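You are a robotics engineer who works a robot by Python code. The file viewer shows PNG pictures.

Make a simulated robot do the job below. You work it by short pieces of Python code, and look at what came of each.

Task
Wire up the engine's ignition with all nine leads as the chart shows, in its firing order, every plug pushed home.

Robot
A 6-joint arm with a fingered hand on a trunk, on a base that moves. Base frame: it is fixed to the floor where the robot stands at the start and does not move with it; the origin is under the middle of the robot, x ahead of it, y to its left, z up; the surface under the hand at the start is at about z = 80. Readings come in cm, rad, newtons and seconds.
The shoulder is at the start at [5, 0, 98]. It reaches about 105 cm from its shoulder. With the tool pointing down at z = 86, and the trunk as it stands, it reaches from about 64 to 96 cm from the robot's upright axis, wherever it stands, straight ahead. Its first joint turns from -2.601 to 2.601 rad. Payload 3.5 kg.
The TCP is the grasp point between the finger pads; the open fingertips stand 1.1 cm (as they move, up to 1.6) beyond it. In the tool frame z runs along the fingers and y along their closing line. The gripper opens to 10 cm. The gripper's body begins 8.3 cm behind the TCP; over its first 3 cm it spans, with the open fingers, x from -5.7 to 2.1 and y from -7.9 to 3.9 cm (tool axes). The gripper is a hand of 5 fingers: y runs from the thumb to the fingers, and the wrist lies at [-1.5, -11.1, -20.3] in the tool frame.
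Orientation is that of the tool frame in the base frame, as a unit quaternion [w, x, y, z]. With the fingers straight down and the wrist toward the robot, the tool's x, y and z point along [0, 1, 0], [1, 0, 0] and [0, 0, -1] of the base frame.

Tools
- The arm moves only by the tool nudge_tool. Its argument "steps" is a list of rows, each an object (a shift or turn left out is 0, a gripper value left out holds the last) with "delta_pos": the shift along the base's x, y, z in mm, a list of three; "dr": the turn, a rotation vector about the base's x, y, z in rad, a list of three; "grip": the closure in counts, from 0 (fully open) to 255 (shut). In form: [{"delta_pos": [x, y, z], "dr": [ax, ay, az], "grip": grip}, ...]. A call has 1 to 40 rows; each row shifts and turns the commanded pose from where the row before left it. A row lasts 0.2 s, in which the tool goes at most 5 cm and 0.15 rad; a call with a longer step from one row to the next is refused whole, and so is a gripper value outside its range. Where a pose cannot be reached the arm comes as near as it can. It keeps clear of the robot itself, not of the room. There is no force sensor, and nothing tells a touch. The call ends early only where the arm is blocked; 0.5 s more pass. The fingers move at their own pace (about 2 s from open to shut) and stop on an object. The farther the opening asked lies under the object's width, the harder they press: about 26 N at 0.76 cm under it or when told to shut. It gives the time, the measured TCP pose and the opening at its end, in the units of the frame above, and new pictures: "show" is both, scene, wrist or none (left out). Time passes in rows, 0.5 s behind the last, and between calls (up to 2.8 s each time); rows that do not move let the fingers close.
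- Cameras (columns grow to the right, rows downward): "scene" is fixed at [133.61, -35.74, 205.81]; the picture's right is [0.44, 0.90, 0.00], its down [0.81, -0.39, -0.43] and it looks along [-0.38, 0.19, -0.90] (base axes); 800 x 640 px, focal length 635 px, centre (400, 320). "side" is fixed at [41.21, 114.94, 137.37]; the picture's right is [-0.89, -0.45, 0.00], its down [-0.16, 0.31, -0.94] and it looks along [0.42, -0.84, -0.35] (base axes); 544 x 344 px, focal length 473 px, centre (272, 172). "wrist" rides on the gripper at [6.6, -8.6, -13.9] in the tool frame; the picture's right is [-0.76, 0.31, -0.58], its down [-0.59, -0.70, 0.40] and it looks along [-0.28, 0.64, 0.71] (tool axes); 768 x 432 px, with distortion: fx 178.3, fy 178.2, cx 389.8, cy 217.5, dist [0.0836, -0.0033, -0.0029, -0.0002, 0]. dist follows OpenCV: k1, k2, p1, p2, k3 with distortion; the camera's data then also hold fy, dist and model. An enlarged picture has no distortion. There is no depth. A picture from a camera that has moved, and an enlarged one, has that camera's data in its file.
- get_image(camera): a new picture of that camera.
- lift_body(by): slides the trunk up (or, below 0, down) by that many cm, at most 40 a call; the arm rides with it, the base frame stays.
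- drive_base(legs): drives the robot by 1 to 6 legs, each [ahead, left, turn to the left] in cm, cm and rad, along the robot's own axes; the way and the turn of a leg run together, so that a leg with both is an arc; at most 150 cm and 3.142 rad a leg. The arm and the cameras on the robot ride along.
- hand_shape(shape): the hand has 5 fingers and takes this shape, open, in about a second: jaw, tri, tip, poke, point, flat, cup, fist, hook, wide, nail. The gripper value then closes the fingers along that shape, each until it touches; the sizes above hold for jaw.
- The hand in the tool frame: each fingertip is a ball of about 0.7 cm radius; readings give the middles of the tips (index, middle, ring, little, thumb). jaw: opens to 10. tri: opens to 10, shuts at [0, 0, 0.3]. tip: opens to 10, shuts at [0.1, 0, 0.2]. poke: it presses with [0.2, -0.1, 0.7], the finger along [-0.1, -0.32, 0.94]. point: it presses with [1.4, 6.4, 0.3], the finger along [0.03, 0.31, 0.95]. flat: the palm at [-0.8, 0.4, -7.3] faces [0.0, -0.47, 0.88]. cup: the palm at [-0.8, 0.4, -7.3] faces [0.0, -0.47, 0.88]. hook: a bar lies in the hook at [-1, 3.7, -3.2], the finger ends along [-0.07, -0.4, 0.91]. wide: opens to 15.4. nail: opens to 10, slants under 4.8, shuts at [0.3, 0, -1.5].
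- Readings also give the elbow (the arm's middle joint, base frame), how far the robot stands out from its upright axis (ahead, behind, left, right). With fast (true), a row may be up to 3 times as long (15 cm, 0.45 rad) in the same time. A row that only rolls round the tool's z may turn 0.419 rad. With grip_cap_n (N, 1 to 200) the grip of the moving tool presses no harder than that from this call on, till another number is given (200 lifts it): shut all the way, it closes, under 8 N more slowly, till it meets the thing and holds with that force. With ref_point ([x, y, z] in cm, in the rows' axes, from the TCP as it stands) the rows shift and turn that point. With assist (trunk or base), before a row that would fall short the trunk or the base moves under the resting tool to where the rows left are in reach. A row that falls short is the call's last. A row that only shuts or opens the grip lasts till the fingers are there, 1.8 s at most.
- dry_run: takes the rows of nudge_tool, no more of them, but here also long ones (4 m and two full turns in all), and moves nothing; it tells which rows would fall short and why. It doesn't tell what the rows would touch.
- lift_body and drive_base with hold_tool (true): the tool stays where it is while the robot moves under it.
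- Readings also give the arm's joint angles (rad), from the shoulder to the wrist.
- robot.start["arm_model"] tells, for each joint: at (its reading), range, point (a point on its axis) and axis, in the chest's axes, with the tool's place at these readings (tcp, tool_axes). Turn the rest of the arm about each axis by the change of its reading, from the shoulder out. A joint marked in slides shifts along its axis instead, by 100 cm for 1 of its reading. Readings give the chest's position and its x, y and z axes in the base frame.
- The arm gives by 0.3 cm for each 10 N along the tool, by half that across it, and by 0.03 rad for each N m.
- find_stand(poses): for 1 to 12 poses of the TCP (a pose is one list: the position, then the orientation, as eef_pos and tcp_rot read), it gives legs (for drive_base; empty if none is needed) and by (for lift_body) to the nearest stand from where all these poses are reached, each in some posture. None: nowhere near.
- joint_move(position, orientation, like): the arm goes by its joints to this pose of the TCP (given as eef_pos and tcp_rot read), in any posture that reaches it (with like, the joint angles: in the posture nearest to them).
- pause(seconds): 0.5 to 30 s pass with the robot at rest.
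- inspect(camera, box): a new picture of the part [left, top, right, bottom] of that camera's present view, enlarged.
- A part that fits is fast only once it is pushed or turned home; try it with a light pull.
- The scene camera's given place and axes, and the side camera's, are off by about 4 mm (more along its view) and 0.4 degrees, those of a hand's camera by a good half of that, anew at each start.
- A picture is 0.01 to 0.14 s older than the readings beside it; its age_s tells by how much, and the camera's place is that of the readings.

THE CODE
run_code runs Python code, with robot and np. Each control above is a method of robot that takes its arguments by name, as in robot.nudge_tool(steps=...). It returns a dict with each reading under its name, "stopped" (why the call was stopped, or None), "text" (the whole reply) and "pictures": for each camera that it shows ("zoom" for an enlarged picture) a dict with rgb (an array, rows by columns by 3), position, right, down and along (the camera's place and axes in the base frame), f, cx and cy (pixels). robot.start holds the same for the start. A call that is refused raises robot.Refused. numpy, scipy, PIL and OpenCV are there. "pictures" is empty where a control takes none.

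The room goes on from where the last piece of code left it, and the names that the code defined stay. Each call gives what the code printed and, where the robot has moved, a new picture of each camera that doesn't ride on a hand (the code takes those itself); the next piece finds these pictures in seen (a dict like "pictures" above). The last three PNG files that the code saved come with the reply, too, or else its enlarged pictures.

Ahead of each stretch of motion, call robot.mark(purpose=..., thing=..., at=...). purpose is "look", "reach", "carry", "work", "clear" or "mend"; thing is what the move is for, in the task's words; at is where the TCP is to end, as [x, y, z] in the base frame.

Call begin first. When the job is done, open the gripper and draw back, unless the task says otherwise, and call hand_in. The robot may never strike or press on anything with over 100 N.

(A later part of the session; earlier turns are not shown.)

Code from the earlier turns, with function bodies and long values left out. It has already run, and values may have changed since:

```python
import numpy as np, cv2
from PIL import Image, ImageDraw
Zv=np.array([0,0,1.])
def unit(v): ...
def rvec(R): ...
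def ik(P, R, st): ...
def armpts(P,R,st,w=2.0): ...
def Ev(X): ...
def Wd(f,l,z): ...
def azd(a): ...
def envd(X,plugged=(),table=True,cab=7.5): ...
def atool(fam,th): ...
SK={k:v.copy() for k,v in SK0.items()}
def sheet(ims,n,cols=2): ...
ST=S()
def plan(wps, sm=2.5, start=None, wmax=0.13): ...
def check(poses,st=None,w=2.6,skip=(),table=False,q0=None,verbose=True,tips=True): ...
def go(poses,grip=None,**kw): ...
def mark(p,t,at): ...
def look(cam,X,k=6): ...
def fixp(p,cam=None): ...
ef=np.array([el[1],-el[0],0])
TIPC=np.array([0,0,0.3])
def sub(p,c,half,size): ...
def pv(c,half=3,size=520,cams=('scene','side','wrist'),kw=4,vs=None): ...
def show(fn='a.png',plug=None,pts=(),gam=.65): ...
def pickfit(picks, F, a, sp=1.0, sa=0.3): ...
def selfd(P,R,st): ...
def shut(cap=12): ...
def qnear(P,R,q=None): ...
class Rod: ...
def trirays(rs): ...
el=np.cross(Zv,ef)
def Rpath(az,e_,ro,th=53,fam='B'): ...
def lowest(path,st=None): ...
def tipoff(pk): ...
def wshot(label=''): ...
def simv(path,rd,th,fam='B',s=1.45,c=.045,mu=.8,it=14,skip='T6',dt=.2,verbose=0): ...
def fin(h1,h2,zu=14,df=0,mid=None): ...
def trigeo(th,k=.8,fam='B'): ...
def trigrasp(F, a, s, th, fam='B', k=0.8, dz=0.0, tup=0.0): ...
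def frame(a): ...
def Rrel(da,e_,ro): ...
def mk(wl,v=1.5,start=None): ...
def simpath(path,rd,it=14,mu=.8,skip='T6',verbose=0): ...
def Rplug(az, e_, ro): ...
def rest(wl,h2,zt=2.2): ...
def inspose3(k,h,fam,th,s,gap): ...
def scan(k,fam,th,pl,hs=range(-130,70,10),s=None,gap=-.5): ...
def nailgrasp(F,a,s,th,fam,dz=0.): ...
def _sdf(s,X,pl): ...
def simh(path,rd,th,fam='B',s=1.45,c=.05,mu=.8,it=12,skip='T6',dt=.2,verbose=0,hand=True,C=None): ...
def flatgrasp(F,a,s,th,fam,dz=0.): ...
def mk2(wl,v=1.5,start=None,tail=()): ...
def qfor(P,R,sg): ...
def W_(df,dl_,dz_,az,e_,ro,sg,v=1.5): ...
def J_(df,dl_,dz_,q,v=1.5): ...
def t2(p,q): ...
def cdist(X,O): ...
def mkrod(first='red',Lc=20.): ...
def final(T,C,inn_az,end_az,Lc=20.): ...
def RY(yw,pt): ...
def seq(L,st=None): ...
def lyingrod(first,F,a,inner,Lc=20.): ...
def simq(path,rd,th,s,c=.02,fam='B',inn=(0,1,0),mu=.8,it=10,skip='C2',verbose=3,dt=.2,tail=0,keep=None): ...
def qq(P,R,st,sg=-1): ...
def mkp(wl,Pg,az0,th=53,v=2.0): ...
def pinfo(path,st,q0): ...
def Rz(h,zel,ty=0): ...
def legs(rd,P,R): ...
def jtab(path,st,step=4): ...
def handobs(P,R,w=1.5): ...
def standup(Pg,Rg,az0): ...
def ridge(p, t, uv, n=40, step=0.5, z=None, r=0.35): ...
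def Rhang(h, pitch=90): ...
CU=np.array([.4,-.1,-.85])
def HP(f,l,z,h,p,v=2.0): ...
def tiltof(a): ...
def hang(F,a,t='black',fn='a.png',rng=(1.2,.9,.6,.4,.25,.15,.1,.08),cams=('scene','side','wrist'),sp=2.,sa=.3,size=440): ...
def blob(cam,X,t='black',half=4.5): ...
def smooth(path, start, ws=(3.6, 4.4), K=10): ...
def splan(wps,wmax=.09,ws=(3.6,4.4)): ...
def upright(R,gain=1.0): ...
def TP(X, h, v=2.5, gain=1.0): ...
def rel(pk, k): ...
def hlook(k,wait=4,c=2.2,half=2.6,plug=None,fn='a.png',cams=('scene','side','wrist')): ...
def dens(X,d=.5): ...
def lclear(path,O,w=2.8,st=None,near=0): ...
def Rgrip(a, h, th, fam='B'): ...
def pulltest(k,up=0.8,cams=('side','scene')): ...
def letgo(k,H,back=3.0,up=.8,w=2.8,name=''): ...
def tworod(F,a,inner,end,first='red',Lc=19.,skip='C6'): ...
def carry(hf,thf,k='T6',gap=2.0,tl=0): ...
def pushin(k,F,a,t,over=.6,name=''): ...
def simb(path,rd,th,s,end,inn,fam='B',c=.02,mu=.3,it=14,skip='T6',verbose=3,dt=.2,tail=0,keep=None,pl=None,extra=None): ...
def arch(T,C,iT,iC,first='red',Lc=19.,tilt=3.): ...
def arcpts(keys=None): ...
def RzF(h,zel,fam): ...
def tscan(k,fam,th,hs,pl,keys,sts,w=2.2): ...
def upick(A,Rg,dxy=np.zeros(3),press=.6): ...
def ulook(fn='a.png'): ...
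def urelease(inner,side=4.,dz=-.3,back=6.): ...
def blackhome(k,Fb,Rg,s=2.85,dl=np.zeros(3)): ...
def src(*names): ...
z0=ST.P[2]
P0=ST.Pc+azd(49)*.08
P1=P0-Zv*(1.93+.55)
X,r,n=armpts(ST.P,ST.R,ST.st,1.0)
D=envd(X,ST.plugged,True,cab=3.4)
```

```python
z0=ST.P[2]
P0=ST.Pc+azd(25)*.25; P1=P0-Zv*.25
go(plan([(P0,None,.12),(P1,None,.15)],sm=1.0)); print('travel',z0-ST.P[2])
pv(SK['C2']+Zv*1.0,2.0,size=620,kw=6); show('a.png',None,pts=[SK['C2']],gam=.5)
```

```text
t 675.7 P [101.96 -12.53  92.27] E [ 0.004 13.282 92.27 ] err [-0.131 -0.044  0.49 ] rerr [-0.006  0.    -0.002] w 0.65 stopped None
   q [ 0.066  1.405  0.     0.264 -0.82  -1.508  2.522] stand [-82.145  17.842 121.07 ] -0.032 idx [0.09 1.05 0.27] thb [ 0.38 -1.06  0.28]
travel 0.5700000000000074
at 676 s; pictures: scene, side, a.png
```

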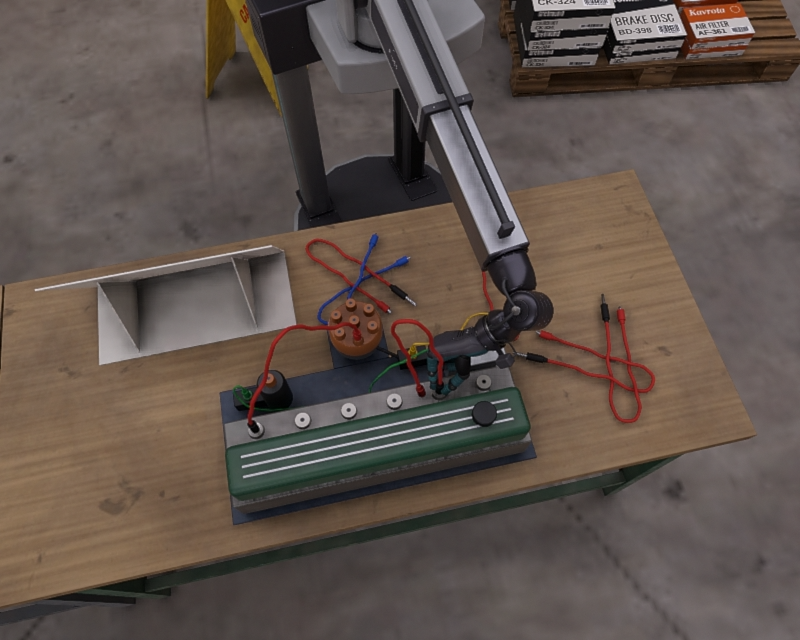

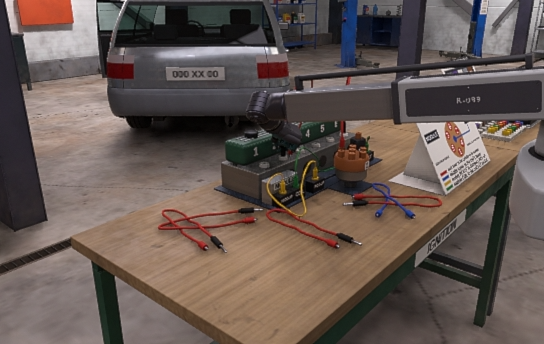

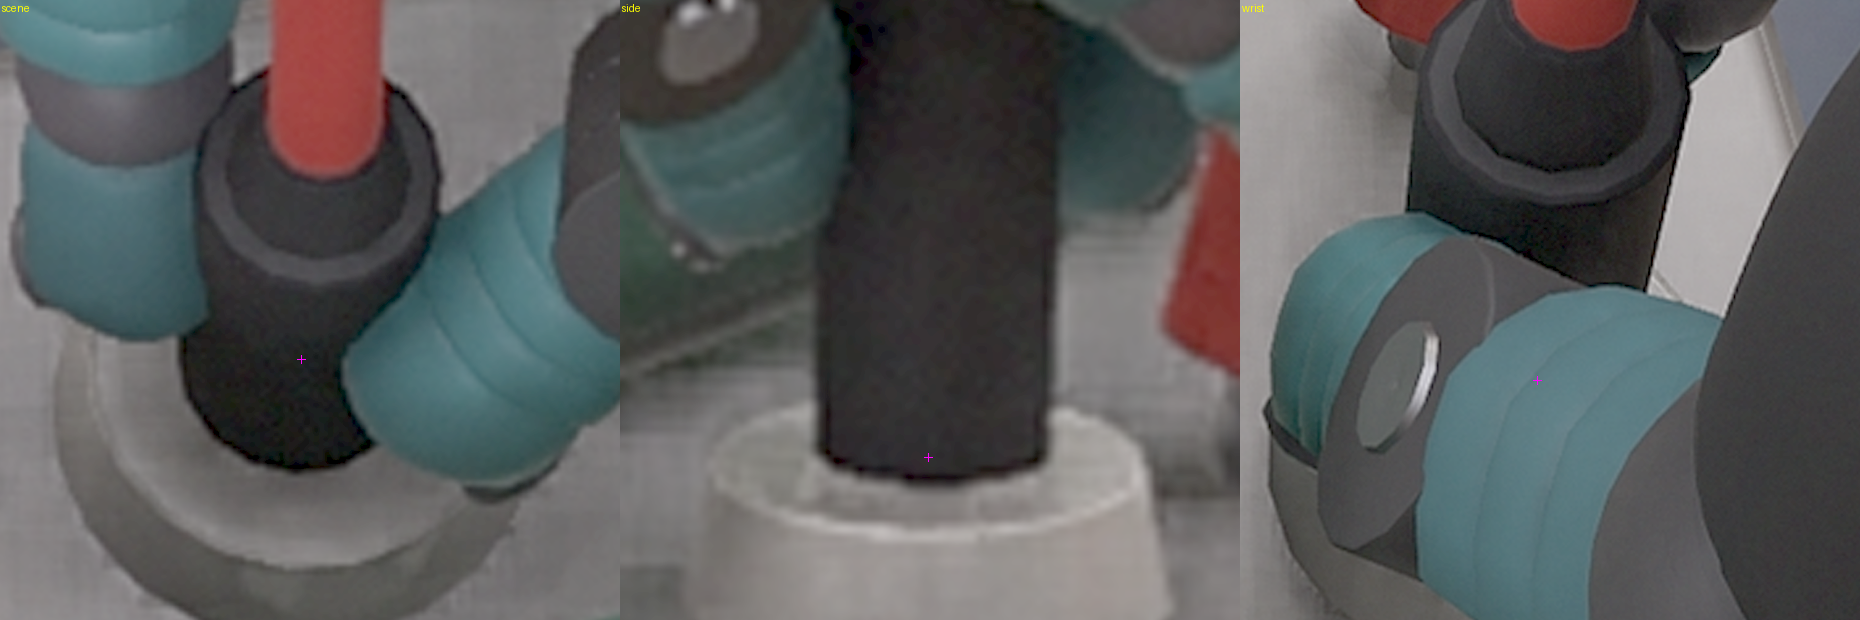

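```python
z0=ST.P[2]
go(plan([(ST.Pc-Zv*.25+azd(10)*.05,None,.15)],sm=1.0)); print('travel',z0-ST.P[2])
pv(SK['C2']+Zv*1.0,2.0,size=620,kw=6,cams=('side',)); v1=ST.pv[0]
go(plan([(ST.Pc+Zv*1.08-azd(20)*.2,None,.3)],sm=1.0)); print('pull',ST.Pc[2]-ST.P[2])
pv(SK['C2']+Zv*1.0,2.0,size=620,kw=6,cams=('side',)); ST.pv=[v1,ST.pv[0]]; show('a.png',None,pts=[SK['C2']],gam=.5)
```

```text
t 676.5 P [101.97 -12.52  92.21] E [ 0.011 13.294 92.21 ] err [-0.171 -0.031  0.68 ] rerr [-0.007 -0.002 -0.003] w 0.64 stopped None
   q [ 0.066  1.403  0.     0.264 -0.822 -1.504  2.524] stand [-82.145  17.842 121.08 ] -0.032 idx [0.22 1.09 0.32] thb [ 0.32 -1.18  0.24]
travel 0.060000000000002274
t 677.8 P [101.92 -12.61  92.36] E [-0.016 13.195 92.36 ] err [-0.022 -0.099 -0.25 ] rerr [-0.     0.003 -0.001] w 0.66 stopped None
   q [ 0.066  1.408  0.     0.262 -0.817 -1.508  2.517] stand [-81.797  17.679 121.09 ] -0.032 idx [0.06 1.13 0.28] thb [ 0.37 -1.08  0.23]
pull 0.25016836200542514
at 678 s; pictures: scene, side, a.png
```

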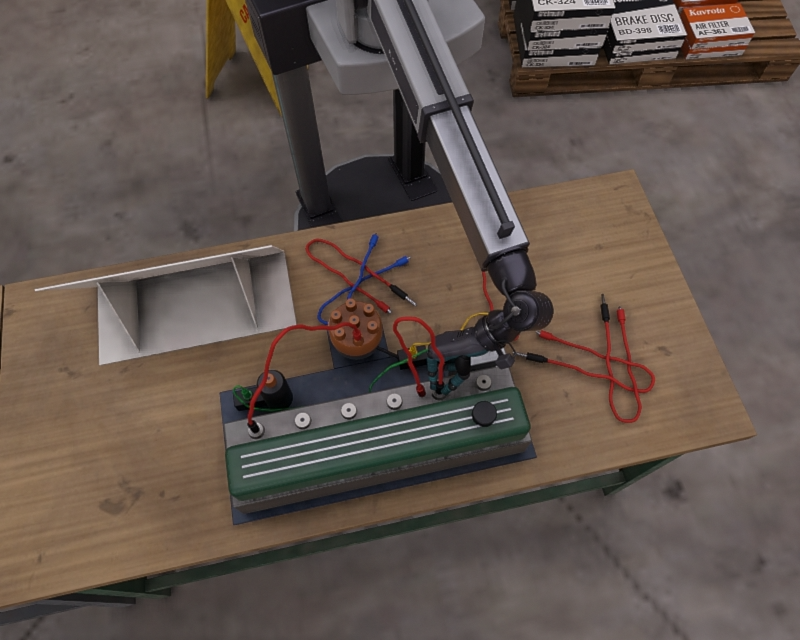

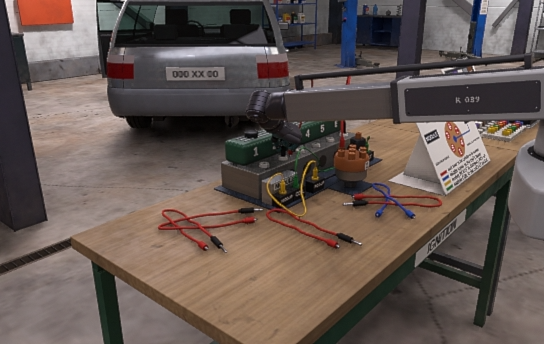

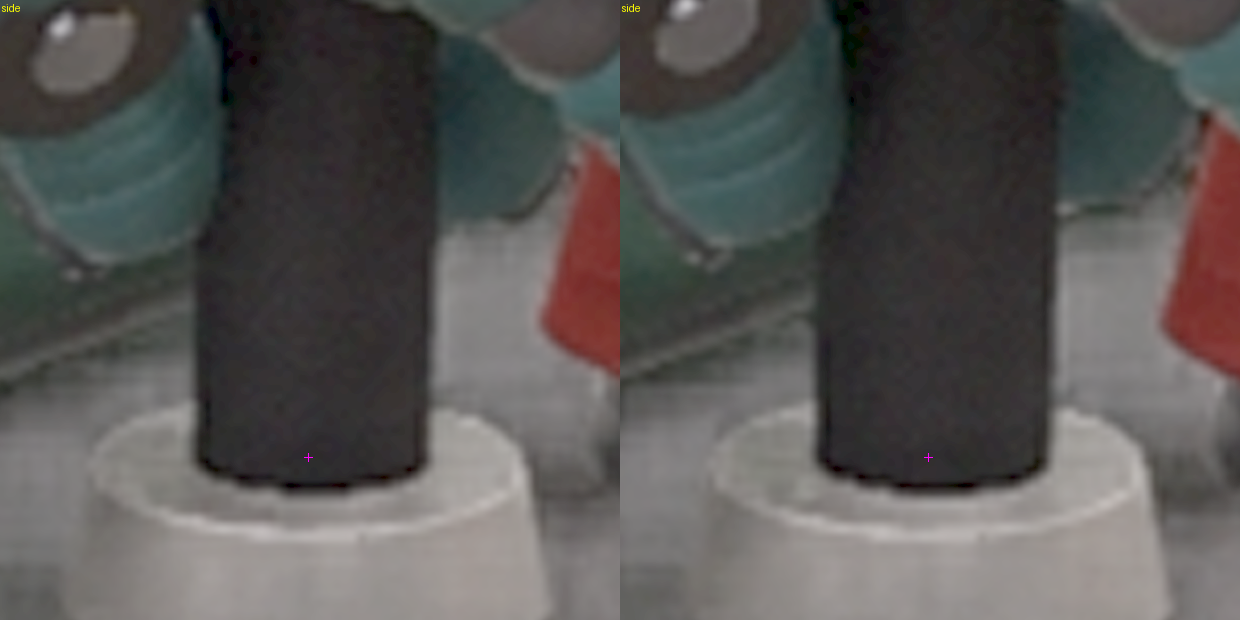

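```python
pv(Wd(-.3,9.7,91.5),4,size=600,kw=4); show('a.png',None,pts=[Wd(-.3,9.7,88.6)],gam=.6)
pv0=ST.pv
vs=[fixp(look(c,Wd(-3,9,103),2.2)) for c in ('scene','side')]
ims=[Image.fromarray(sub(p,Wd(-3,9,103),19,800)['rgb']) for p in vs]; sheet(ims,'b.png',2)
```

```text
at 678 s; pictures: a.png, b.png
```

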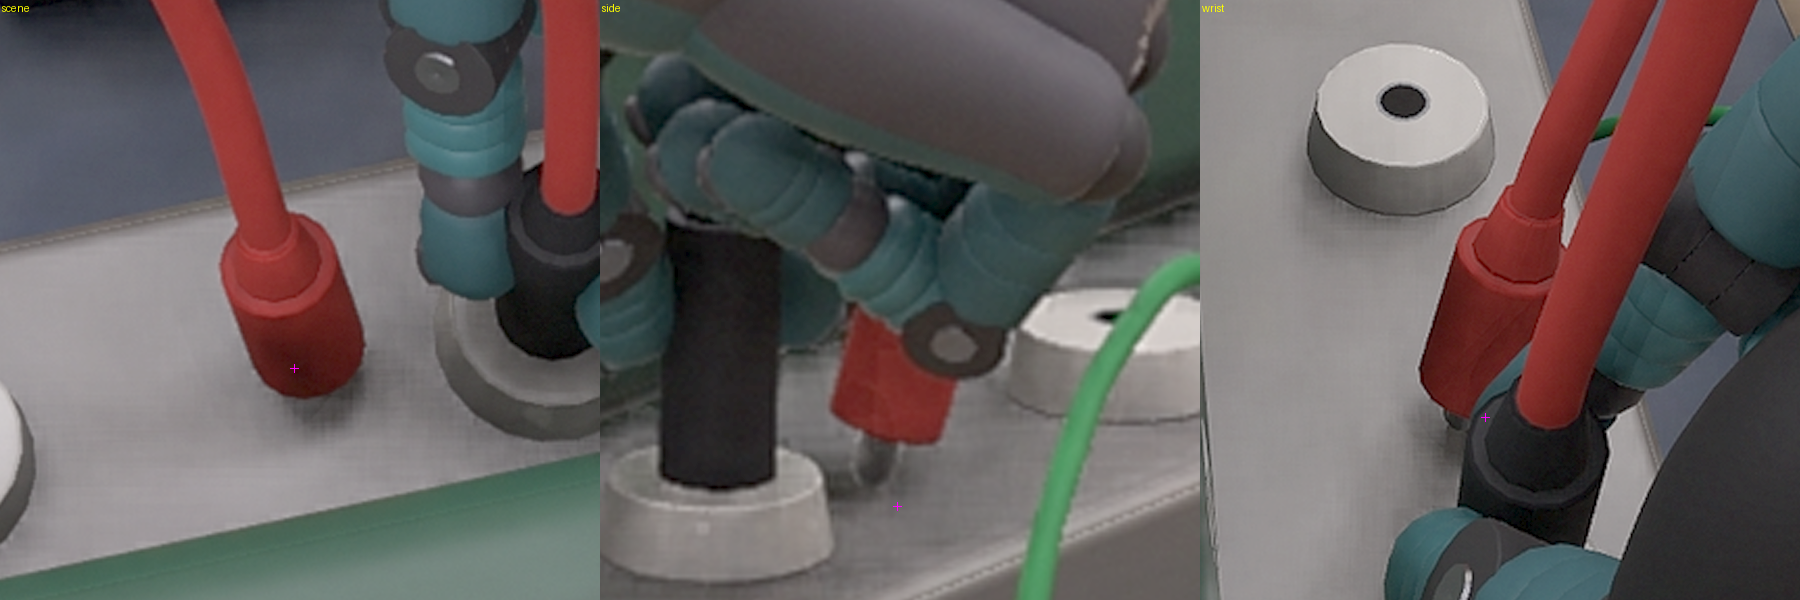

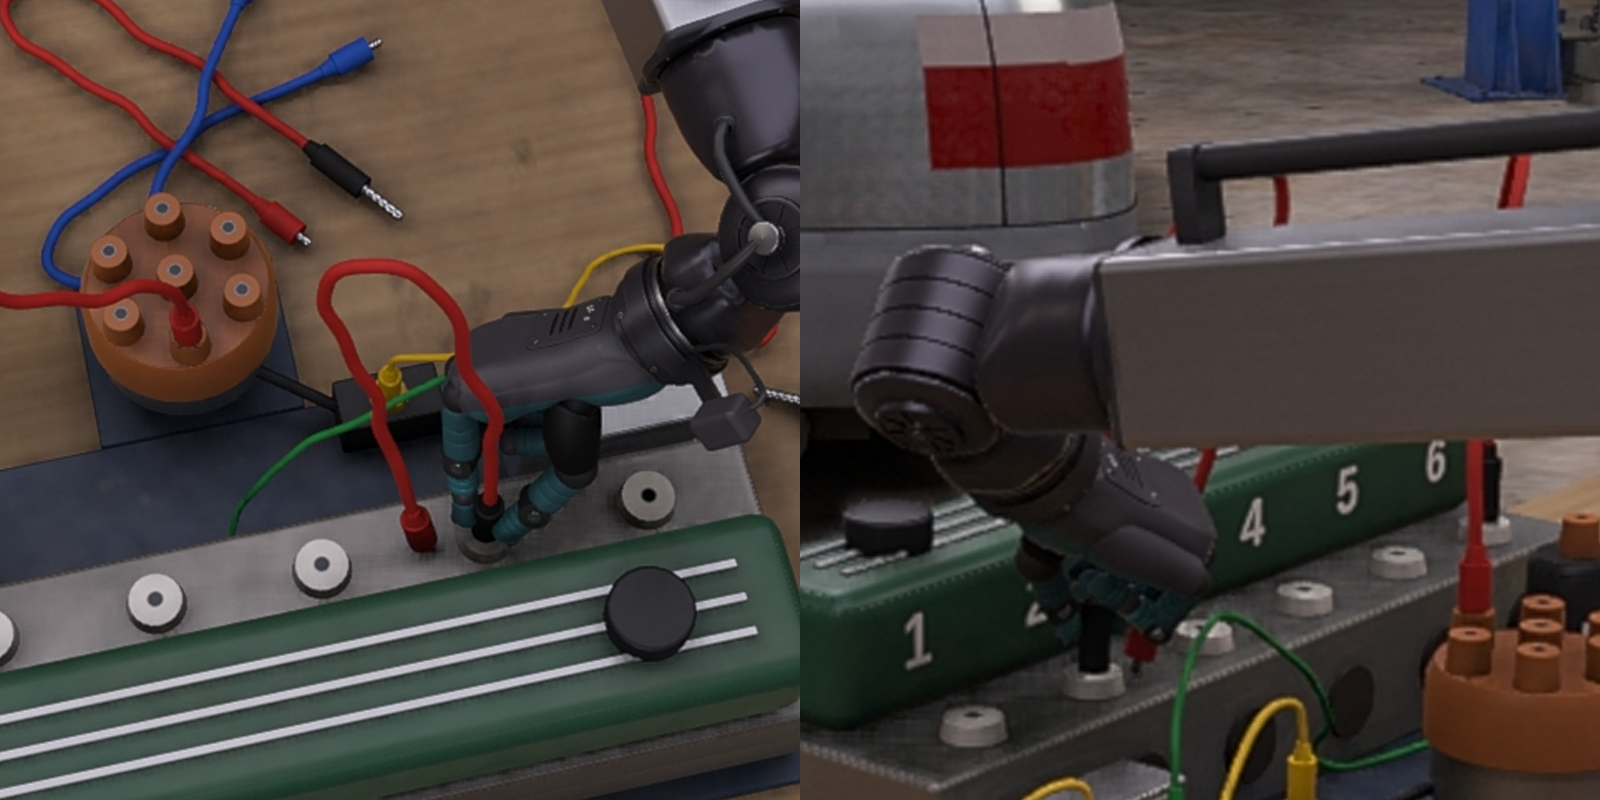

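```python
ST.pv=pv0; ST.pvs=600
F,a=pickfit([(-2.45,277,268),(0,310,345),(0,886,422),(.7,873,468),(-2.45,1515,258)],Wd(0,10,89.6),unit(-Zv+el*.2))
print(Ev(F),tiltof(a))
F,a=hang(F,a,'red',rng=(.4,.25,.15,.1,.08),sp=.3,sa=.1)
FR,aR=F,a
print(atool('B',68),atool('A',50),TIPC,CU)
src('atool','armpts','envd','selfd','handobs','smooth','stand','ik','qnear','wpath','clear')
```

```text
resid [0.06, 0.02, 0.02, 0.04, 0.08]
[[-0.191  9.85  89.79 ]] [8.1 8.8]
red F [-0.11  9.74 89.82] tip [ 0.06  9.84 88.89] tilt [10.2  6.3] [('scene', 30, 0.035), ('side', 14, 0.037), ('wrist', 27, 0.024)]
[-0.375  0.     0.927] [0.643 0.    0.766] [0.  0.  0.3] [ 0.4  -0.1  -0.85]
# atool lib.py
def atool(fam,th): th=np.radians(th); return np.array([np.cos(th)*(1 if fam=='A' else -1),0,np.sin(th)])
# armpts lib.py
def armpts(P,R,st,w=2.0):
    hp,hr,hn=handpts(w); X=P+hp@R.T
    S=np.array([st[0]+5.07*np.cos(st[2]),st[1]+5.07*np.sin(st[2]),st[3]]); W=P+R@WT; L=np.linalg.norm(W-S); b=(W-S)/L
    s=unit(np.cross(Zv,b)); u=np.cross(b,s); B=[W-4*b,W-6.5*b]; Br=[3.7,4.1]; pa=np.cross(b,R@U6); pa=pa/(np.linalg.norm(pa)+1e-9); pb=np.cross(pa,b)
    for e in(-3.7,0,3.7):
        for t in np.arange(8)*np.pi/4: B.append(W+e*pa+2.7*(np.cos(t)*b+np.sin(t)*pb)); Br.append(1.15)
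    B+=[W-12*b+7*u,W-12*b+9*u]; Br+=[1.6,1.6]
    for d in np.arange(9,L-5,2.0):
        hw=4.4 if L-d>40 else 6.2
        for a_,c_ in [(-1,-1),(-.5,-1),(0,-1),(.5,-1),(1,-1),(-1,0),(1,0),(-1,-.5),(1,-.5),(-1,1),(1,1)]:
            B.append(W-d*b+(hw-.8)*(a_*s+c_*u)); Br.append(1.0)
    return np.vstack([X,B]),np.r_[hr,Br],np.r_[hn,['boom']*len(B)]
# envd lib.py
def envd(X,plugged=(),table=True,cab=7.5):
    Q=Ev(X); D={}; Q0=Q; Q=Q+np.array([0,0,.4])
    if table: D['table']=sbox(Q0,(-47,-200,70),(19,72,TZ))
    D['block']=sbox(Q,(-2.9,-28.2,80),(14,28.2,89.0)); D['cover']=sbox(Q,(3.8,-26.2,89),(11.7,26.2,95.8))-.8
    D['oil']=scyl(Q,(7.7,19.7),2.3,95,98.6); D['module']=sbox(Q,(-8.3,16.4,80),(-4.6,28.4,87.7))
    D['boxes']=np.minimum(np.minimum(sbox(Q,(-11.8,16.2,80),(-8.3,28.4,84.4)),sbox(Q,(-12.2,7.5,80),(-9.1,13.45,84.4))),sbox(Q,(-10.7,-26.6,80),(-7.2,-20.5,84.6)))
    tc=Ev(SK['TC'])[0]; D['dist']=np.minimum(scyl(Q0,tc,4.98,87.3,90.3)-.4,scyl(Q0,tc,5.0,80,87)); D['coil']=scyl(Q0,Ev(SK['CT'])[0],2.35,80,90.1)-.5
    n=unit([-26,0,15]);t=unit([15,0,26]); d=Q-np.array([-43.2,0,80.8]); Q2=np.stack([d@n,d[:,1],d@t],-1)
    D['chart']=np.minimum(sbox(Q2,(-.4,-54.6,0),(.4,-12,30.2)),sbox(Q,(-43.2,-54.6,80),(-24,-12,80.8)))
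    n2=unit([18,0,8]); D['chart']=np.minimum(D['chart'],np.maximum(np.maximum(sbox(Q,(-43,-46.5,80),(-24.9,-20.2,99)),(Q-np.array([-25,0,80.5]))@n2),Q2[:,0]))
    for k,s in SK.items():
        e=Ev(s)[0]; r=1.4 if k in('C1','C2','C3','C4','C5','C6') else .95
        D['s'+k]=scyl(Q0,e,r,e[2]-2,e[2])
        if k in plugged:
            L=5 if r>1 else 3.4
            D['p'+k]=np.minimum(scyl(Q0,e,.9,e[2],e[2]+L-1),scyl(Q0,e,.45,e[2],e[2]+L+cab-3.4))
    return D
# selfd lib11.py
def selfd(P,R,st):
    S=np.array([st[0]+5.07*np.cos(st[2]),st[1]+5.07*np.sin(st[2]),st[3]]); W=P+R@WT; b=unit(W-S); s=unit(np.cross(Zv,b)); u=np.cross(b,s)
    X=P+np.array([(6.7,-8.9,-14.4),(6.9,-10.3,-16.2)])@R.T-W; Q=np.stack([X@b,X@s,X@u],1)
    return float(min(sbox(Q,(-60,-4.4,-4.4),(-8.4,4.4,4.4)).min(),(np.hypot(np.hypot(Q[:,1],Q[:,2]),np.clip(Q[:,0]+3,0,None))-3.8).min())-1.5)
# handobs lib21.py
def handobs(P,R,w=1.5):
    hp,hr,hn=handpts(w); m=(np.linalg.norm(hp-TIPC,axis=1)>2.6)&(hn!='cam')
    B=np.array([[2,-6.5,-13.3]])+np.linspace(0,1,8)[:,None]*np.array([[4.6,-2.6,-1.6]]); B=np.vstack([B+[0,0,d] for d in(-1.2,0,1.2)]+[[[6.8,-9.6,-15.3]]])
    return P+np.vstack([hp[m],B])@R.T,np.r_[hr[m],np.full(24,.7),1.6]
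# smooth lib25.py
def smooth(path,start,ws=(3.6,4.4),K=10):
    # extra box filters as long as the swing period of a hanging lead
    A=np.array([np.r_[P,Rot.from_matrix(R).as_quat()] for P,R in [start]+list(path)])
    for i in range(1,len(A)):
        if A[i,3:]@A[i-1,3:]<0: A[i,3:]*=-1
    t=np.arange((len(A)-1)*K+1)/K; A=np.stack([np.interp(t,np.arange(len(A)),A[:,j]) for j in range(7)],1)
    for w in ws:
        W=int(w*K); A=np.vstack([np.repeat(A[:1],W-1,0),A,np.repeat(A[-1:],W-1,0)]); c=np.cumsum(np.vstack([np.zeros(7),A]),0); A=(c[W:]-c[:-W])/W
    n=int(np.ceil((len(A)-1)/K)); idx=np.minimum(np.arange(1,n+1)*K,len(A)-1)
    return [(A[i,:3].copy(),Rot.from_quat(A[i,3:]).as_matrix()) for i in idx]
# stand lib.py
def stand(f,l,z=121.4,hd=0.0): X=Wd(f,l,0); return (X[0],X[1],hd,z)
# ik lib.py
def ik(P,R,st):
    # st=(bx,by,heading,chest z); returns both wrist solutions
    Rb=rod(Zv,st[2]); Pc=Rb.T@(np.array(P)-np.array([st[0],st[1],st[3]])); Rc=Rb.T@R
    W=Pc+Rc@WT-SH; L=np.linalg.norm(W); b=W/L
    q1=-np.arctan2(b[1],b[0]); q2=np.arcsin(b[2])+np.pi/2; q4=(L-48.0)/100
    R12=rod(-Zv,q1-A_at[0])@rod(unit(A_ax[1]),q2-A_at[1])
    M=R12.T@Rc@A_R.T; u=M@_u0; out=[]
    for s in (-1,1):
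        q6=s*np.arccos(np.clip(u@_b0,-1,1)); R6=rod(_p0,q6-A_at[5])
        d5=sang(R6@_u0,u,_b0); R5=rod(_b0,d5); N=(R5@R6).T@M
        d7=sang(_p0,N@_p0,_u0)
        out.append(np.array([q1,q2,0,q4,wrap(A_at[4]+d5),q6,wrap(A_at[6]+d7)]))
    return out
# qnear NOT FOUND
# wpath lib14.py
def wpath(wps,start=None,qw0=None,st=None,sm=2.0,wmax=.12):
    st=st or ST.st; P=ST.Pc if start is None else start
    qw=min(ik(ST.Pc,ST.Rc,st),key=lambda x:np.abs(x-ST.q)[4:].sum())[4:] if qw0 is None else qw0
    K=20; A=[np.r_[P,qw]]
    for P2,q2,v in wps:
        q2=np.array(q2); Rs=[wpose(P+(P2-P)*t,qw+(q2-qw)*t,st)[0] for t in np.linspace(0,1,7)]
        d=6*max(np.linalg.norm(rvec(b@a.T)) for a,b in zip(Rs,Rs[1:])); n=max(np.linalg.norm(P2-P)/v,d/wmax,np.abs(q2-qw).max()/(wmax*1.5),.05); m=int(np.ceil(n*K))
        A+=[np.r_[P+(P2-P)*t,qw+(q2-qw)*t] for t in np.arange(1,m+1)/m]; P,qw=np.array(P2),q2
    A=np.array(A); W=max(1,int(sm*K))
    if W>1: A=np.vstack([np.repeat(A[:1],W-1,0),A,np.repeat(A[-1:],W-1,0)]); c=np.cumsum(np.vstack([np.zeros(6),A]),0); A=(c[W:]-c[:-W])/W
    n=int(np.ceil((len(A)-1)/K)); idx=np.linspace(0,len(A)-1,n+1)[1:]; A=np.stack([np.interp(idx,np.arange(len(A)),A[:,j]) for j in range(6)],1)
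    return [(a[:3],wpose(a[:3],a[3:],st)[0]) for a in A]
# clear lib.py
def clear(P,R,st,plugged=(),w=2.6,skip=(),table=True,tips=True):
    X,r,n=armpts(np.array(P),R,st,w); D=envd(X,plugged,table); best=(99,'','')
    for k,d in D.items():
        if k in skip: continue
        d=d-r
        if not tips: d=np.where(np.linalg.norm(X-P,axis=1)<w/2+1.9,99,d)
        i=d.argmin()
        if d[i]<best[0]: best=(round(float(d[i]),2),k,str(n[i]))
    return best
at 678 s; pictures: a.png
```

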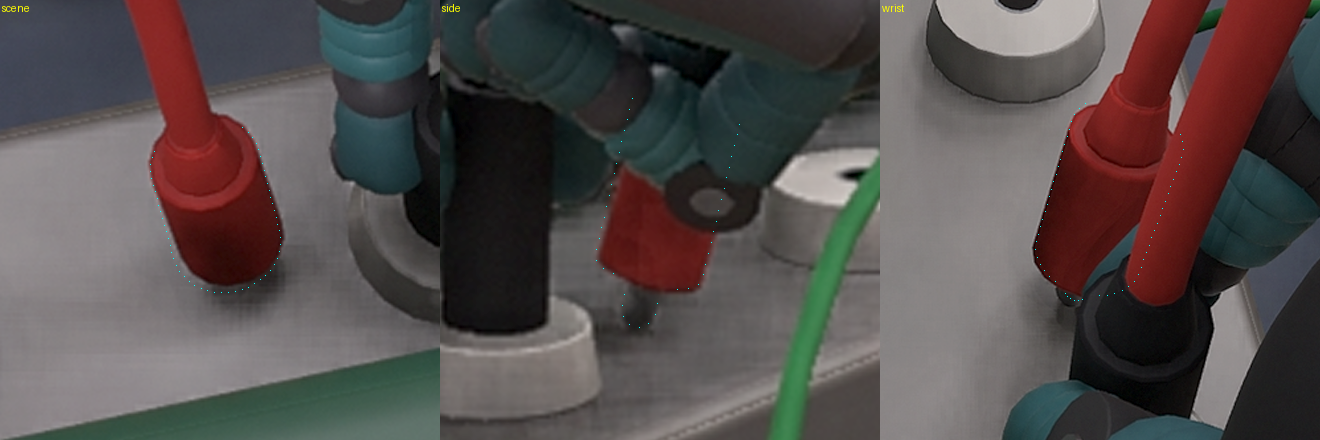

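```python
FR=(FR+Wd(-0.191,9.85,89.79))/2; aR=unit(-Zv+ef*np.tan(np.radians(9.2))+el*np.tan(np.radians(7.7)))
END2=(SK['C2'],-Zv,azd(-95))
rd2=tworod(FR,aR,azd(85),END2,skip='C2')
print(Ev(rd2.X).round(1))
pl=ST.plugged+['C2']
TC_=np.array([0,.05,.25])
for h in (10,20,28,36,45):
  for th in (55,62,68):
    R=Rgrip(aR,h,th); P=FR-aR*1.45-R@TC_
    out=[]
    for w in (2.6,):
        X,r,n=armpts(P,R,ST.st,w); D=envd(X,pl,True,cab=3.4); c=sorted([(float((d-r).min().round(2)),kk,str(n[(d-r).argmin()])) for kk,d in D.items()])[:2]
    q=qnear(P,R) if False else min(ik(P,R,ST.st),key=lambda x:np.abs(x-ST.q)[4:].sum())
    z=R[:,2]
    print(h,th,'zel',round(-np.degrees(np.arcsin(z[2]))),c,'g',lclear([(P,R)],arcpts(['g']),2.6)[:2],'6',lclear([(P,R)],arcpts(['6']),2.6)[:2],'own',lclear([(P,R)],dens(rd2.X[1:-2]),2.6)[:2],q[3:].round(2),round(selfd(P,R,ST.st),1))
```

```text
[[ -0.1   9.8  89.8]
 [ -0.7   9.4  93.1]
 [ -1.    9.   95.3]
 [ -1.3   8.7  97.4]
 [ -1.6   8.3  99.6]
 [ -1.9   7.8 101.8]
 [ -2.1   7.4 103.9]
 [ -2.4   6.9 106.1]
 [ -2.6   6.4 108.2]
 [ -2.9   5.8 110.3]
 [ -3.2   5.2 112.5]
 [ -3.3   5.5 113.6]
 [ -3.3   6.3 114.5]
 [ -3.1   7.4 114.9]
 [ -2.9   8.6 114.7]
 [ -2.7   9.5 113.9]
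 [ -2.3  10.1 111.8]
 [ -1.9  10.7 109.7]
 [ -1.5  11.3 107.6]
 [ -1.2  11.8 105.5]
 [ -0.8  12.2 103.3]
 [ -0.5  12.6 101.1]
 [ -0.3  12.9  98.9]
 [ -0.1  13.1  96.7]
 [ -0.   13.2  94.5]
 [  0.   13.2  90. ]
 [  0.   13.2  87. ]]
10 55 zel 44 [(-0.03, 'pC2', 'thb'), (0.75, 'sC2', 'thb')] g (-1.1, 'lit') 6 (6.0, 'plm') own (1.2, 'idx') [ 0.13 -0.75 -0.63  2.12] 6.7
10 62 zel 51 [(-0.03, 'pC2', 'thb'), (0.74, 'sC2', 'thb')] g (-0.4, 'lit') 6 (6.1, 'plm') own (1.2, 'idx') [ 0.15 -0.65 -0.74  1.96] 6.9
10 68 zel 57 [(-0.03, 'pC2', 'thb'), (0.74, 'sC2', 'thb')] g (0.1, 'lit') 6 (6.3, 'plm') own (1.0, 'mid') [ 0.16 -0.6  -0.85  1.86] 7.0
20 55 zel 44 [(0.23, 'pC2', 'thb'), (0.74, 'sC2', 'thb')] g (-0.8, 'lit') 6 (5.2, 'plm') own (1.2, 'idx') [ 0.12 -0.61 -0.47  1.87] 6.5
20 62 zel 51 [(0.23, 'pC2', 'thb'), (0.74, 'sC2', 'thb')] g (-0.2, 'lit') 6 (5.3, 'plm') own (1.2, 'idx') [ 0.14 -0.55 -0.6   1.73] 6.7
20 68 zel 57 [(0.23, 'pC2', 'thb'), (0.74, 'sC2', 'thb')] g (0.4, 'lit') 6 (5.6, 'plm') own (1.0, 'mid') [ 0.15 -0.52 -0.71  1.65] 6.8
28 55 zel 43 [(0.48, 'pC2', 'thb'), (0.8, 'sC2', 'thb')] g (-0.4, 'lit') 6 (4.8, 'plm') own (1.2, 'idx') [ 0.12 -0.38 -0.36  1.54] 6.4
28 62 zel 50 [(0.49, 'pC2', 'thb'), (0.79, 'sC2', 'thb')] g (0.2, 'lit') 6 (5.0, 'plm') own (1.2, 'idx') [ 0.13 -0.39 -0.5   1.48] 6.5
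28 68 zel 56 [(0.49, 'pC2', 'thb'), (0.79, 'sC2', 'thb')] g (0.7, 'lit') 6 (5.4, 'plm') own (1.0, 'mid') [ 0.14 -0.41 -0.61  1.44] 6.7
36 55 zel 43 [(0.76, 'pC2', 'thb'), (0.9, 'sC2', 'thb')] g (-0.0, 'lit') 6 (4.3, 'plm') own (1.2, 'idx') [ 0.12  0.01 -0.3   1.06] 6.1
36 62 zel 50 [(0.76, 'pC2', 'thb'), (0.9, 'sC2', 'thb')] g (0.6, 'lit') 6 (4.8, 'plm') own (1.2, 'idx') [ 0.13 -0.15 -0.43  1.15] 6.3
36 68 zel 56 [(0.77, 'pC2', 'thb'), (0.9, 'sC2', 'thb')] g (1.1, 'lit') 6 (5.4, 'plm') own (1.0, 'plm') [ 0.14 -0.24 -0.53  1.18] 6.4
45 55 zel 43 [(1.07, 'sC2', 'thb'), (1.09, 'pC2', 'thb')] g (0.4, 'thb') 6 (3.0, 'fln') own (1.2, 'idx') [ 0.13  0.51 -0.33  0.45] 5.8
45 62 zel 50 [(1.07, 'sC2', 'thb'), (1.09, 'pC2', 'thb')] g (0.8, 'thb') 6 (4.2, 'fln') own (1.2, 'idx') [ 0.13  0.2  -0.4   0.69] 6.0
45 68 zel 56 [(1.07, 'sC2', 'thb'), (1.1, 'pC2', 'thb')] g (1.1, 'thb') 6 (5.1, 'plm') own (0.9, 'plm') [ 0.14  0.01 -0.48  0.81] 6.1
at 678 s; pictures: none, as the robot has not moved
```

```python
O6=arcpts(['6']); Og=arcpts(['g'])
def GP(f,l,z,h,th=68,v=2.0,fam='B'):
    R=RzF(h,th,fam); return (Wd(f,l,z)-R@TIPC,R,v)
hg=28; Rg=Rgrip(aR,hg,68); Pg=FR-aR*1.45-Rg@TC_
inn=Rg.T@unit(azd(85)-aR*(azd(85)@aR))
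def trial(wl,th0=68,verbose=3):
    path=plan([(Pg+Zv*1.5,Rg,1.0)]+[GP(*w) for w in wl],start=(Pg,Rg),sm=2.5)
    ST.plugged.append('C2')
    try:
        check(path,w=1.5,q0=min(ik(Pg,Rg,ST.st),key=lambda x:np.abs(x-ST.q)[4:].sum()))
        print('arch6',lclear(path,O6,1.5),'green',lclear(path,Og,1.5))
        keep=[]; th,rd=simb(path,rd2,th0,1.45,END2,inn,'B',skip='T2',extra=O6,tail=10,verbose=verbose,keep=keep)
    finally: ST.plugged.remove('C2')
    return path,th,rd,keep
for hE in (-20,0):
    print('---',hE)
    path,th,rd,keep=trial([(-3,9,97,25),(-12,7,97.5,15),(-17.5,3,97.5,hE*.5),(-17.8,-1.5,97.3,hE),(-15.1,-3.3,97.0,hE)])
```

```text
--- -20
rows 19 clear (0.32, 'pT6', 'thb', 18) qmargin (np.float64(0.237), 12, array([ 0.26,  1.47,  0.  ,  0.05, -0.71, -1.21,  1.89])) jump 0.11 qend [ 0.35  1.47  0.    0.1  -0.73 -1.32  2.03]
arch6 (0.8, 'thb', 18, [-12.8, -0.6, 97.8]) green (0.9, 'lit', 0, [-6.8, 9.1, 92.3])
 3 [-1.7  9.3 94.9] h   29 zel  62 M [ -64. -149.  -11.] th  66.8 tilt [4.5 3.8] top [ -0.  15. 117.] gap 14.8
 6 [-6.1  8.3 97.4] h   22 zel  68 M [ -61. -391.    8.] th  63.0 tilt [-3.2 -1.3] top [  2.  15. 117.] gap 11.5
 9 [-11.6   6.9  97.7] h   15 zel  68 M [ -66. -508.   -7.] th  57.3 tilt [-8.4 -2.1] top [ -0.  13. 117.] gap 8.0
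12 [-16.4   3.8  97.8] h   -5 zel  68 M [-260. -503. -213.] th  51.1 tilt [-14.8   1.2] top [ -4.  10. 116.] gap 5.5
15 [-17.4  -1.1  97.6] h  -18 zel  68 M [-450. -345. -484.] th  46.2 tilt [-19.3   6.4] top [ -4.   6. 116.] gap 3.4
18 [-15.2  -3.3  97.3] h  -20 zel  68 M [-433.   89. -550.] th  44.9 tilt [-21.9   7.8] top [ -4.   5. 116.] gap 1.1
21 [-15.2  -3.3  97.3] h  -20 zel  68 M [-437.   34. -539.] th  45.5 tilt [-21.2   7.6] top [ -4.   5. 116.] gap 1.1
24 [-15.2  -3.3  97.3] h  -20 zel  68 M [-438.   13. -534.] th  45.8 tilt [-20.9   7.5] top [ -4.   5. 116.] gap 1.1
27 [-15.2  -3.3  97.3] h  -20 zel  68 M [-439.    5. -532.] th  45.8 tilt [-20.8   7.4] top [ -4.   5. 116.] gap 1.1
28 [-15.2  -3.3  97.3] h  -20 zel  68 M [-439.    4. -532.] th  45.9 tilt [-20.8   7.4] top [ -4.   5. 116.] gap 1.1
--- 0
rows 19 clear (0.75, 'pC2', 'thb', 0) qmargin (np.float64(0.143), 14, array([ 0.35,  1.47,  0.  ,  0.03, -0.67, -1.1 ,  1.76])) jump 0.09 qend [ 0.41  1.47  0.    0.06 -0.65 -1.06  1.7 ]
arch6 (1.4, 'thb', 18, [-12.9, -0.4, 96.8]) green (0.9, 'lit', 0, [-6.8, 9.1, 92.3])
 3 [-1.7  9.3 94.9] h   29 zel  62 M [ -64. -150.  -11.] th  66.8 tilt [4.4 3.8] top [ -0.  15. 117.] gap 14.7
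 6 [-6.1  8.3 97.4] h   22 zel  68 M [ -60. -392.    8.] th  63.0 tilt [-3.2 -1.3] top [  2.  15. 117.] gap 11.4
 9 [-11.7   6.9  97.7] h   15 zel  68 M [ -62. -510.   -3.] th  57.3 tilt [-8.4 -2.2] top [ -0.  13. 117.] gap 7.9
12 [-16.4   3.7  97.8] h    3 zel  68 M [-200. -540. -145.] th  50.8 tilt [-15.   -0.8] top [ -4.  10. 116.] gap 5.6
15 [-17.4  -1.2  97.6] h    0 zel  68 M [-310. -480. -309.] th  44.7 tilt [-21.3  -0. ] top [ -4.   6. 116.] gap 3.4
18 [-15.2  -3.3  97.3] h    0 zel  68 M [-462.  -61. -555.] th  41.7 tilt [-26.1  -0. ] top [ -4.   6. 116.] gap 0.9
21 [-15.2  -3.3  97.3] h    0 zel  68 M [-452.  -25. -556.] th  41.2 tilt [-26.7  -0. ] top [ -4.   6. 116.] gap 0.9
24 [-15.2  -3.3  97.3] h    0 zel  68 M [-447.  -10. -555.] th  41.1 tilt [-26.9  -0. ] top [ -4.   6. 116.] gap 0.9
27 [-15.2  -3.3  97.3] h    0 zel  68 M [-446.   -4. -555.] th  41.0 tilt [-27.  -0.] top [ -4.   6. 116.] gap 0.9
28 [-15.2  -3.3  97.3] h    0 zel  68 M [-445.   -3. -555.] th  41.0 tilt [-27.  -0.] top [ -4.   6. 116.] gap 0.9
at 678 s; pictures: none, as the robot has not moved
```

```python
pl=ST.plugged+['C2']
for fam,ths in (('B',(45,55,68)),('A',(35,42))):
 for th in ths:
  for h in (-20,-28,-35,-45,-55):
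    R=RzF(h,th,fam); P=SK['T2']+Zv*1.6-R@TIPC
    X,r,n=armpts(P,R,ST.st,1.5); D=envd(X,pl,True,cab=3.4)
    c=sorted([(float((d-r).min().round(2)),kk,str(n[(d-r).argmin()])) for kk,d in D.items() if kk!='sT2'])[:2]
    qs=ik(P,R,ST.st); q=min(qs,key=lambda x:np.abs(x-ST.q)[4:].sum())
    print(fam,th,h,c,'6',lclear([(P,R)],O6,1.5),'g',lclear([(P,R)],Og,1.5)[:2],q[3:].round(2),round(selfd(P,R,ST.st),1))
```

```text
B 45 -20 [(0.26, 'pT6', 'thb'), (1.3, 'sT6', 'thb')] 6 (0.9, 'thb', 0, [-13.1, -0.1, 95.8]) g (10.2, 'thb') [ 0.05 -1.02 -0.99  2.52] 6.6
B 45 -28 [(-0.11, 'pT6', 'thb'), (1.15, 'sT1', 'lit')] 6 (0.6, 'thb', 0, [-13.1, -0.1, 95.8]) g (10.0, 'thb') [ 0.07 -1.02 -1.14  2.61] 6.4
B 45 -35 [(-0.38, 'pT6', 'thb'), (1.04, 'sT1', 'lit')] 6 (0.3, 'thb', 0, [-13.1, -0.1, 95.8]) g (9.8, 'thb') [ 0.09 -1.01 -1.26  2.68] 6.3
B 45 -45 [(-0.62, 'pT6', 'thb'), (1.04, 'sT1', 'lit')] 6 (-0.2, 'thb', 0, [-13.1, -0.1, 95.8]) g (9.6, 'thb') [ 0.12 -0.99 -1.43  2.78] 6.0
B 45 -55 [(-0.77, 'pT6', 'thb'), (1.25, 'sT1', 'lit')] 6 (-0.6, 'thb', 0, [-13.1, -0.1, 95.8]) g (9.0, 'fln') [ 0.15 -0.95 -1.58  2.87] 5.7
B 55 -20 [(0.15, 'pT6', 'thb'), (1.3, 'sT6', 'thb')] 6 (0.7, 'thb', 0, [-13.1, -0.1, 95.8]) g (10.2, 'thb') [ 0.07 -0.87 -1.11  2.3 ] 6.8
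B 55 -28 [(-0.15, 'pT6', 'thb'), (1.27, 'sT6', 'thb')] 6 (0.4, 'thb', 0, [-13.1, -0.1, 95.8]) g (10.0, 'thb') [ 0.09 -0.88 -1.24  2.41] 6.7
B 55 -35 [(-0.35, 'pT6', 'thb'), (1.28, 'sT6', 'thb')] 6 (0.1, 'thb', 0, [-13.1, -0.1, 95.8]) g (9.9, 'thb') [ 0.11 -0.88 -1.35  2.49] 6.5
B 55 -45 [(-0.48, 'pT6', 'thb'), (1.33, 'sT6', 'thb')] 6 (-0.4, 'thb', 0, [-13.1, -0.1, 95.8]) g (9.7, 'thb') [ 0.14 -0.86 -1.49  2.6 ] 6.3
B 55 -55 [(-0.62, 'pT6', 'thb'), (1.42, 'sT6', 'thb')] 6 (-0.8, 'thb', 0, [-13.0, -0.3, 96.3]) g (9.6, 'thb') [ 0.17 -0.83 -1.63  2.71] 5.9
B 68 -20 [(0.04, 'pT6', 'thb'), (1.3, 'sT6', 'thb')] 6 (0.5, 'thb', 0, [-13.1, -0.1, 95.8]) g (10.2, 'thb') [ 0.1  -0.74 -1.29  2.07] 7.0
B 68 -28 [(-0.17, 'pT6', 'thb'), (1.27, 'sT6', 'thb')] 6 (0.1, 'thb', 0, [-13.1, -0.1, 95.8]) g (10.0, 'thb') [ 0.12 -0.75 -1.39  2.18] 6.9
B 68 -35 [(-0.27, 'pT6', 'thb'), (1.28, 'sT6', 'thb')] 6 (-0.1, 'thb', 0, [-13.1, -0.1, 95.8]) g (9.9, 'thb') [ 0.14 -0.74 -1.48  2.27] 6.7
B 68 -45 [(-0.46, 'pT6', 'thb'), (1.33, 'sT6', 'thb')] 6 (-0.6, 'thb', 0, [-13.0, -0.3, 96.3]) g (9.7, 'thb') [ 0.16 -0.72 -1.61  2.4 ] 6.4
B 68 -55 [(-0.3, 'pT6', 'thb'), (1.42, 'sT6', 'thb')] 6 (-0.9, 'thb', 0, [-12.9, -0.5, 97.3]) g (9.7, 'thb') [ 0.19 -0.68 -1.72  2.53] 6.1
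A 35 -20 [(0.76, 'pT6', 'idx'), (1.38, 'sT6', 'idx')] 6 (1.8, 'mid', 0, [-13.0, -0.3, 96.3]) g (10.4, 'idx') [ 0.05 -1.97  0.91  0.42] 4.8
A 35 -28 [(0.67, 'pT6', 'idx'), (1.34, 'sT6', 'idx')] 6 (1.3, 'mid', 0, [-13.0, -0.3, 96.3]) g (10.3, 'idx') [ 0.03 -1.97  0.74  0.5 ] 4.9
A 35 -35 [(0.5, 'pT6', 'idx'), (1.33, 'sT6', 'idx')] 6 (0.9, 'mid', 0, [-13.0, -0.3, 96.3]) g (10.2, 'idx') [ 0.02 -2.    0.6   0.59] 4.9
A 35 -45 [(0.23, 'pT6', 'idx'), (1.36, 'sT6', 'idx')] 6 (0.3, 'mid', 0, [-12.9, -0.4, 96.8]) g (10.2, 'idx') [ 0.   -2.13  0.39  0.81] 5.0
A 35 -55 [(-0.13, 'pT6', 'idx'), (1.42, 'sT6', 'idx')] 6 (-0.3, 'mid', 0, [-12.9, -0.4, 96.8]) g (9.9, 'mid') [ 0.   -2.61  0.21  1.39] 5.1
A 42 -20 [(0.76, 'pT6', 'idx'), (0.86, 'chart', 'fln')] 6 (1.4, 'rng', 0, [-12.7, -0.8, 98.2]) g (10.4, 'idx') [ 0.06 -2.1   0.97  0.61] 4.4
A 42 -28 [(0.67, 'pT6', 'idx'), (1.35, 'sT6', 'idx')] 6 (1.0, 'mid', 0, [-12.9, -0.4, 96.8]) g (10.3, 'idx') [ 0.04 -2.13  0.82  0.71] 4.4
A 42 -35 [(0.47, 'pT6', 'idx'), (1.34, 'sT6', 'idx')] 6 (0.6, 'mid', 0, [-12.9, -0.4, 96.8]) g (10.2, 'idx') [ 0.03 -2.17  0.69  0.83] 4.5
A 42 -45 [(0.22, 'pT6', 'idx'), (1.37, 'sT6', 'idx')] 6 (0.0, 'mid', 0, [-12.9, -0.4, 96.8]) g (10.2, 'idx') [ 0.02 -2.32  0.5   1.07] 4.6
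A 42 -55 [(-0.09, 'pT6', 'idx'), (1.44, 'sT6', 'idx')] 6 (-0.6, 'mid', 0, [-12.9, -0.5, 97.3]) g (10.1, 'mid') [ 0.01 -2.67  0.36  1.52] 4.7
at 678 s; pictures: none, as the robot has not moved
```

```python
for hE,thE in ((-12,62),(0,62),(10,66)):
    print('---',hE,thE)
    H=azd(hE); e=Ev(SK['T2']+H*.9)[0]
    path,th,rd,keep=trial([(-3,9,96.5,20,68),(-11,6.5,97.3,0,66),(-16.8,3,97.3,hE-8,thE),(-17,-1.8,97.0,hE-4,thE),(e[0]-.6,e[1]-.3,96.0,hE,thE),(e[0],e[1],95.0,hE,thE)],verbose=5)
    for dH,z in ((.9,2.6),(.9,2.0),(0,2.0),(0,1.45)):
        R=RzF(hE,thE,'B'); P=SK['T2']+H*dH+Zv*z-R@TIPC
        o=[]
        for w in (1.5,2.4):
            X,r,n=armpts(P,R,ST.st,w); D=envd(X,pl,True,cab=3.4)
            o.append(min([(float((d-r).min().round(2)),kk,str(n[(d-r).argmin()])) for kk,d in D.items() if kk!='sT2'])); o.append(lclear([(P,R)],O6,w)[0])
        print(dH,z,o)
```

```text
--- -12 62
rows 19 clear (0.02, 'pT6', 'thb', 18) qmargin (np.float64(0.272), 14, array([ 0.31,  1.45,  0.  ,  0.05, -0.78, -1.22,  2.11])) jump 0.11 qend [ 0.37  1.41  0.    0.08 -0.77 -1.1   2.03]
arch6 (0.1, 'thb', 18, [-13.0, -0.3, 96.3]) green (0.9, 'lit', 0, [-6.8, 9.1, 92.3])
 5 [-4.7  8.5 96.9] h   16 zel  67 M [-101. -308.  -35.] th  64.6 tilt [-1.5 -0.4] top [  2.  16. 117.] gap 12.4
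10 [-13.6   5.   97.6] h   -9 zel  64 M [-291. -480. -216.] th  55.8 tilt [-6.5  0.8] top [ -3.  12. 117.] gap 5.8
15 [-16.3  -2.3  96.9] h  -14 zel  62 M [-477. -375. -481.] th  47.2 tilt [-12.8   3.3] top [ -5.   6. 116.] gap 2.5
20 [-14.3  -3.4  95.3] h  -12 zel  62 M [-196.  116. -253.] th  48.4 tilt [-13.8   2.9] top [ -6.   5. 115.] gap 0.6
25 [-14.3  -3.4  95.3] h  -12 zel  62 M [-222.   48. -262.] th  49.8 tilt [-12.1   2.6] top [ -6.   5. 115.] gap 0.7
28 [-14.3  -3.4  95.3] h  -12 zel  62 M [-230.   27. -265.] th  50.2 tilt [-11.6   2.5] top [ -6.   5. 115.] gap 0.7
0.9 2.6 [(0.15, 'pT6', 'thb'), 0.1, (-0.04, 'pT6', 'thb'), -0.0]
0.9 2.0 [(0.01, 'pT6', 'thb'), 0.1, (-0.3, 'pT6', 'thb'), -0.1]
0 2.0 [(0.52, 'pT6', 'thb'), 0.9, (0.22, 'pT6', 'thb'), 0.8]
0 1.45 [(0.35, 'pT6', 'thb'), 1.0, (0.22, 'pT6', 'thb'), 0.9]
--- 0 62
rows 19 clear (0.3, 'pT6', 'thb', 18) qmargin (np.float64(0.15), 13, array([ 0.31,  1.44,  0.  ,  0.03, -0.75, -1.09,  1.98])) jump 0.11 qend [ 0.41  1.41  0.    0.06 -0.69 -0.93  1.82]
arch6 (0.6, 'thb', 18, [-13.0, -0.3, 96.3]) green (0.9, 'lit', 0, [-6.8, 9.1, 92.3])
 5 [-4.6  8.5 96.9] h   16 zel  67 M [-101. -307.  -34.] th  64.7 tilt [-1.5 -0.4] top [  2.  16. 117.] gap 12.4
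10 [-13.6   5.   97.6] h   -3 zel  64 M [-255. -511. -177.] th  55.7 tilt [-6.6  0.3] top [ -3.  12. 117.] gap 5.8
15 [-16.3  -2.2  96.9] h   -2 zel  62 M [-380. -478. -378.] th  45.2 tilt [-14.8   0.7] top [ -5.   6. 116.] gap 2.4
20 [-14.3  -3.3  95.3] h    0 zel  62 M [-202.  206. -219.] th  49.3 tilt [-13.5   0. ] top [ -6.   6. 115.] gap 0.8
25 [-14.3  -3.3  95.3] h    0 zel  62 M [-237.   55. -225.] th  51.2 tilt [-11.1   0. ] top [ -6.   6. 115.] gap 0.9
28 [-14.3  -3.3  95.3] h    0 zel  62 M [-272.   35. -249.] th  51.6 tilt [-10.5   0. ] top [ -6.   6. 115.] gap 0.9
0.9 2.6 [(0.33, 'pT6', 'thb'), 0.6, (-0.04, 'pT6', 'thb'), 0.4]
0.9 2.0 [(0.16, 'pT6', 'thb'), 0.6, (-0.12, 'pT6', 'thb'), 0.5]
0 2.0 [(0.85, 'pT6', 'thb'), 1.5, (0.6, 'pT6', 'thb'), 1.4]
0 1.45 [(0.85, 'pT6', 'thb'), 1.5, (0.6, 'pT6', 'thb'), 1.5]
--- 10 66
rows 19 clear (0.37, 'pT6', 'thb', 18) qmargin (np.float64(0.12), 13, array([ 0.35,  1.46,  0.  ,  0.02, -0.66, -1.02,  1.74])) jump 0.11 qend [ 0.45  1.42  0.    0.05 -0.58 -0.87  1.55]
arch6 (0.9, 'thb', 18, [-13.1, -0.1, 95.8]) green (0.9, 'lit', 0, [-6.8, 9.1, 92.3])
 5 [-4.6  8.5 96.9] h   16 zel  67 M [-101. -306.  -34.] th  64.7 tilt [-1.4 -0.4] top [  2.  16. 117.] gap 12.4
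10 [-13.5   5.   97.6] h    1 zel  66 M [-216. -515. -142.] th  55.7 tilt [-8.3 -0.1] top [ -2.  11. 117.] gap 5.9
15 [-16.3  -2.2  96.9] h    7 zel  66 M [-283. -497. -264.] th  44.9 tilt [-18.9  -2.4] top [ -4.   6. 115.] gap 2.2
20 [-14.3  -3.1  95.3] h   10 zel  66 M [-154. -349. -225.] th  35.9 tilt [-28.3  -4.8] top [ -2.   5. 115.] gap 1.1
25 [-14.3  -3.1  95.3] h   10 zel  66 M [-135. -206. -247.] th  31.3 tilt [-33.3  -5.6] top [ -1.   4. 114.] gap 1.4
28 [-14.3  -3.1  95.3] h   10 zel  66 M [-117. -175. -242.] th  29.0 tilt [-35.6  -5.9] top [ -1.   4. 114.] gap 1.6
0.9 2.6 [(0.38, 'pT6', 'thb'), 0.9, (0.12, 'pT6', 'thb'), 0.7]
0.9 2.0 [(0.32, 'pT6', 'thb'), 0.9, (0.1, 'pT6', 'thb'), 0.9]
0 2.0 [(1.1, 'pT6', 'thb'), 1.8, (0.91, 'pT6', 'thb'), 1.7]
0 1.45 [(1.1, 'pT6', 'thb'), 1.9, (0.91, 'pT6', 'thb'), 1.9]
at 678 s; pictures: none, as the robot has not moved
```

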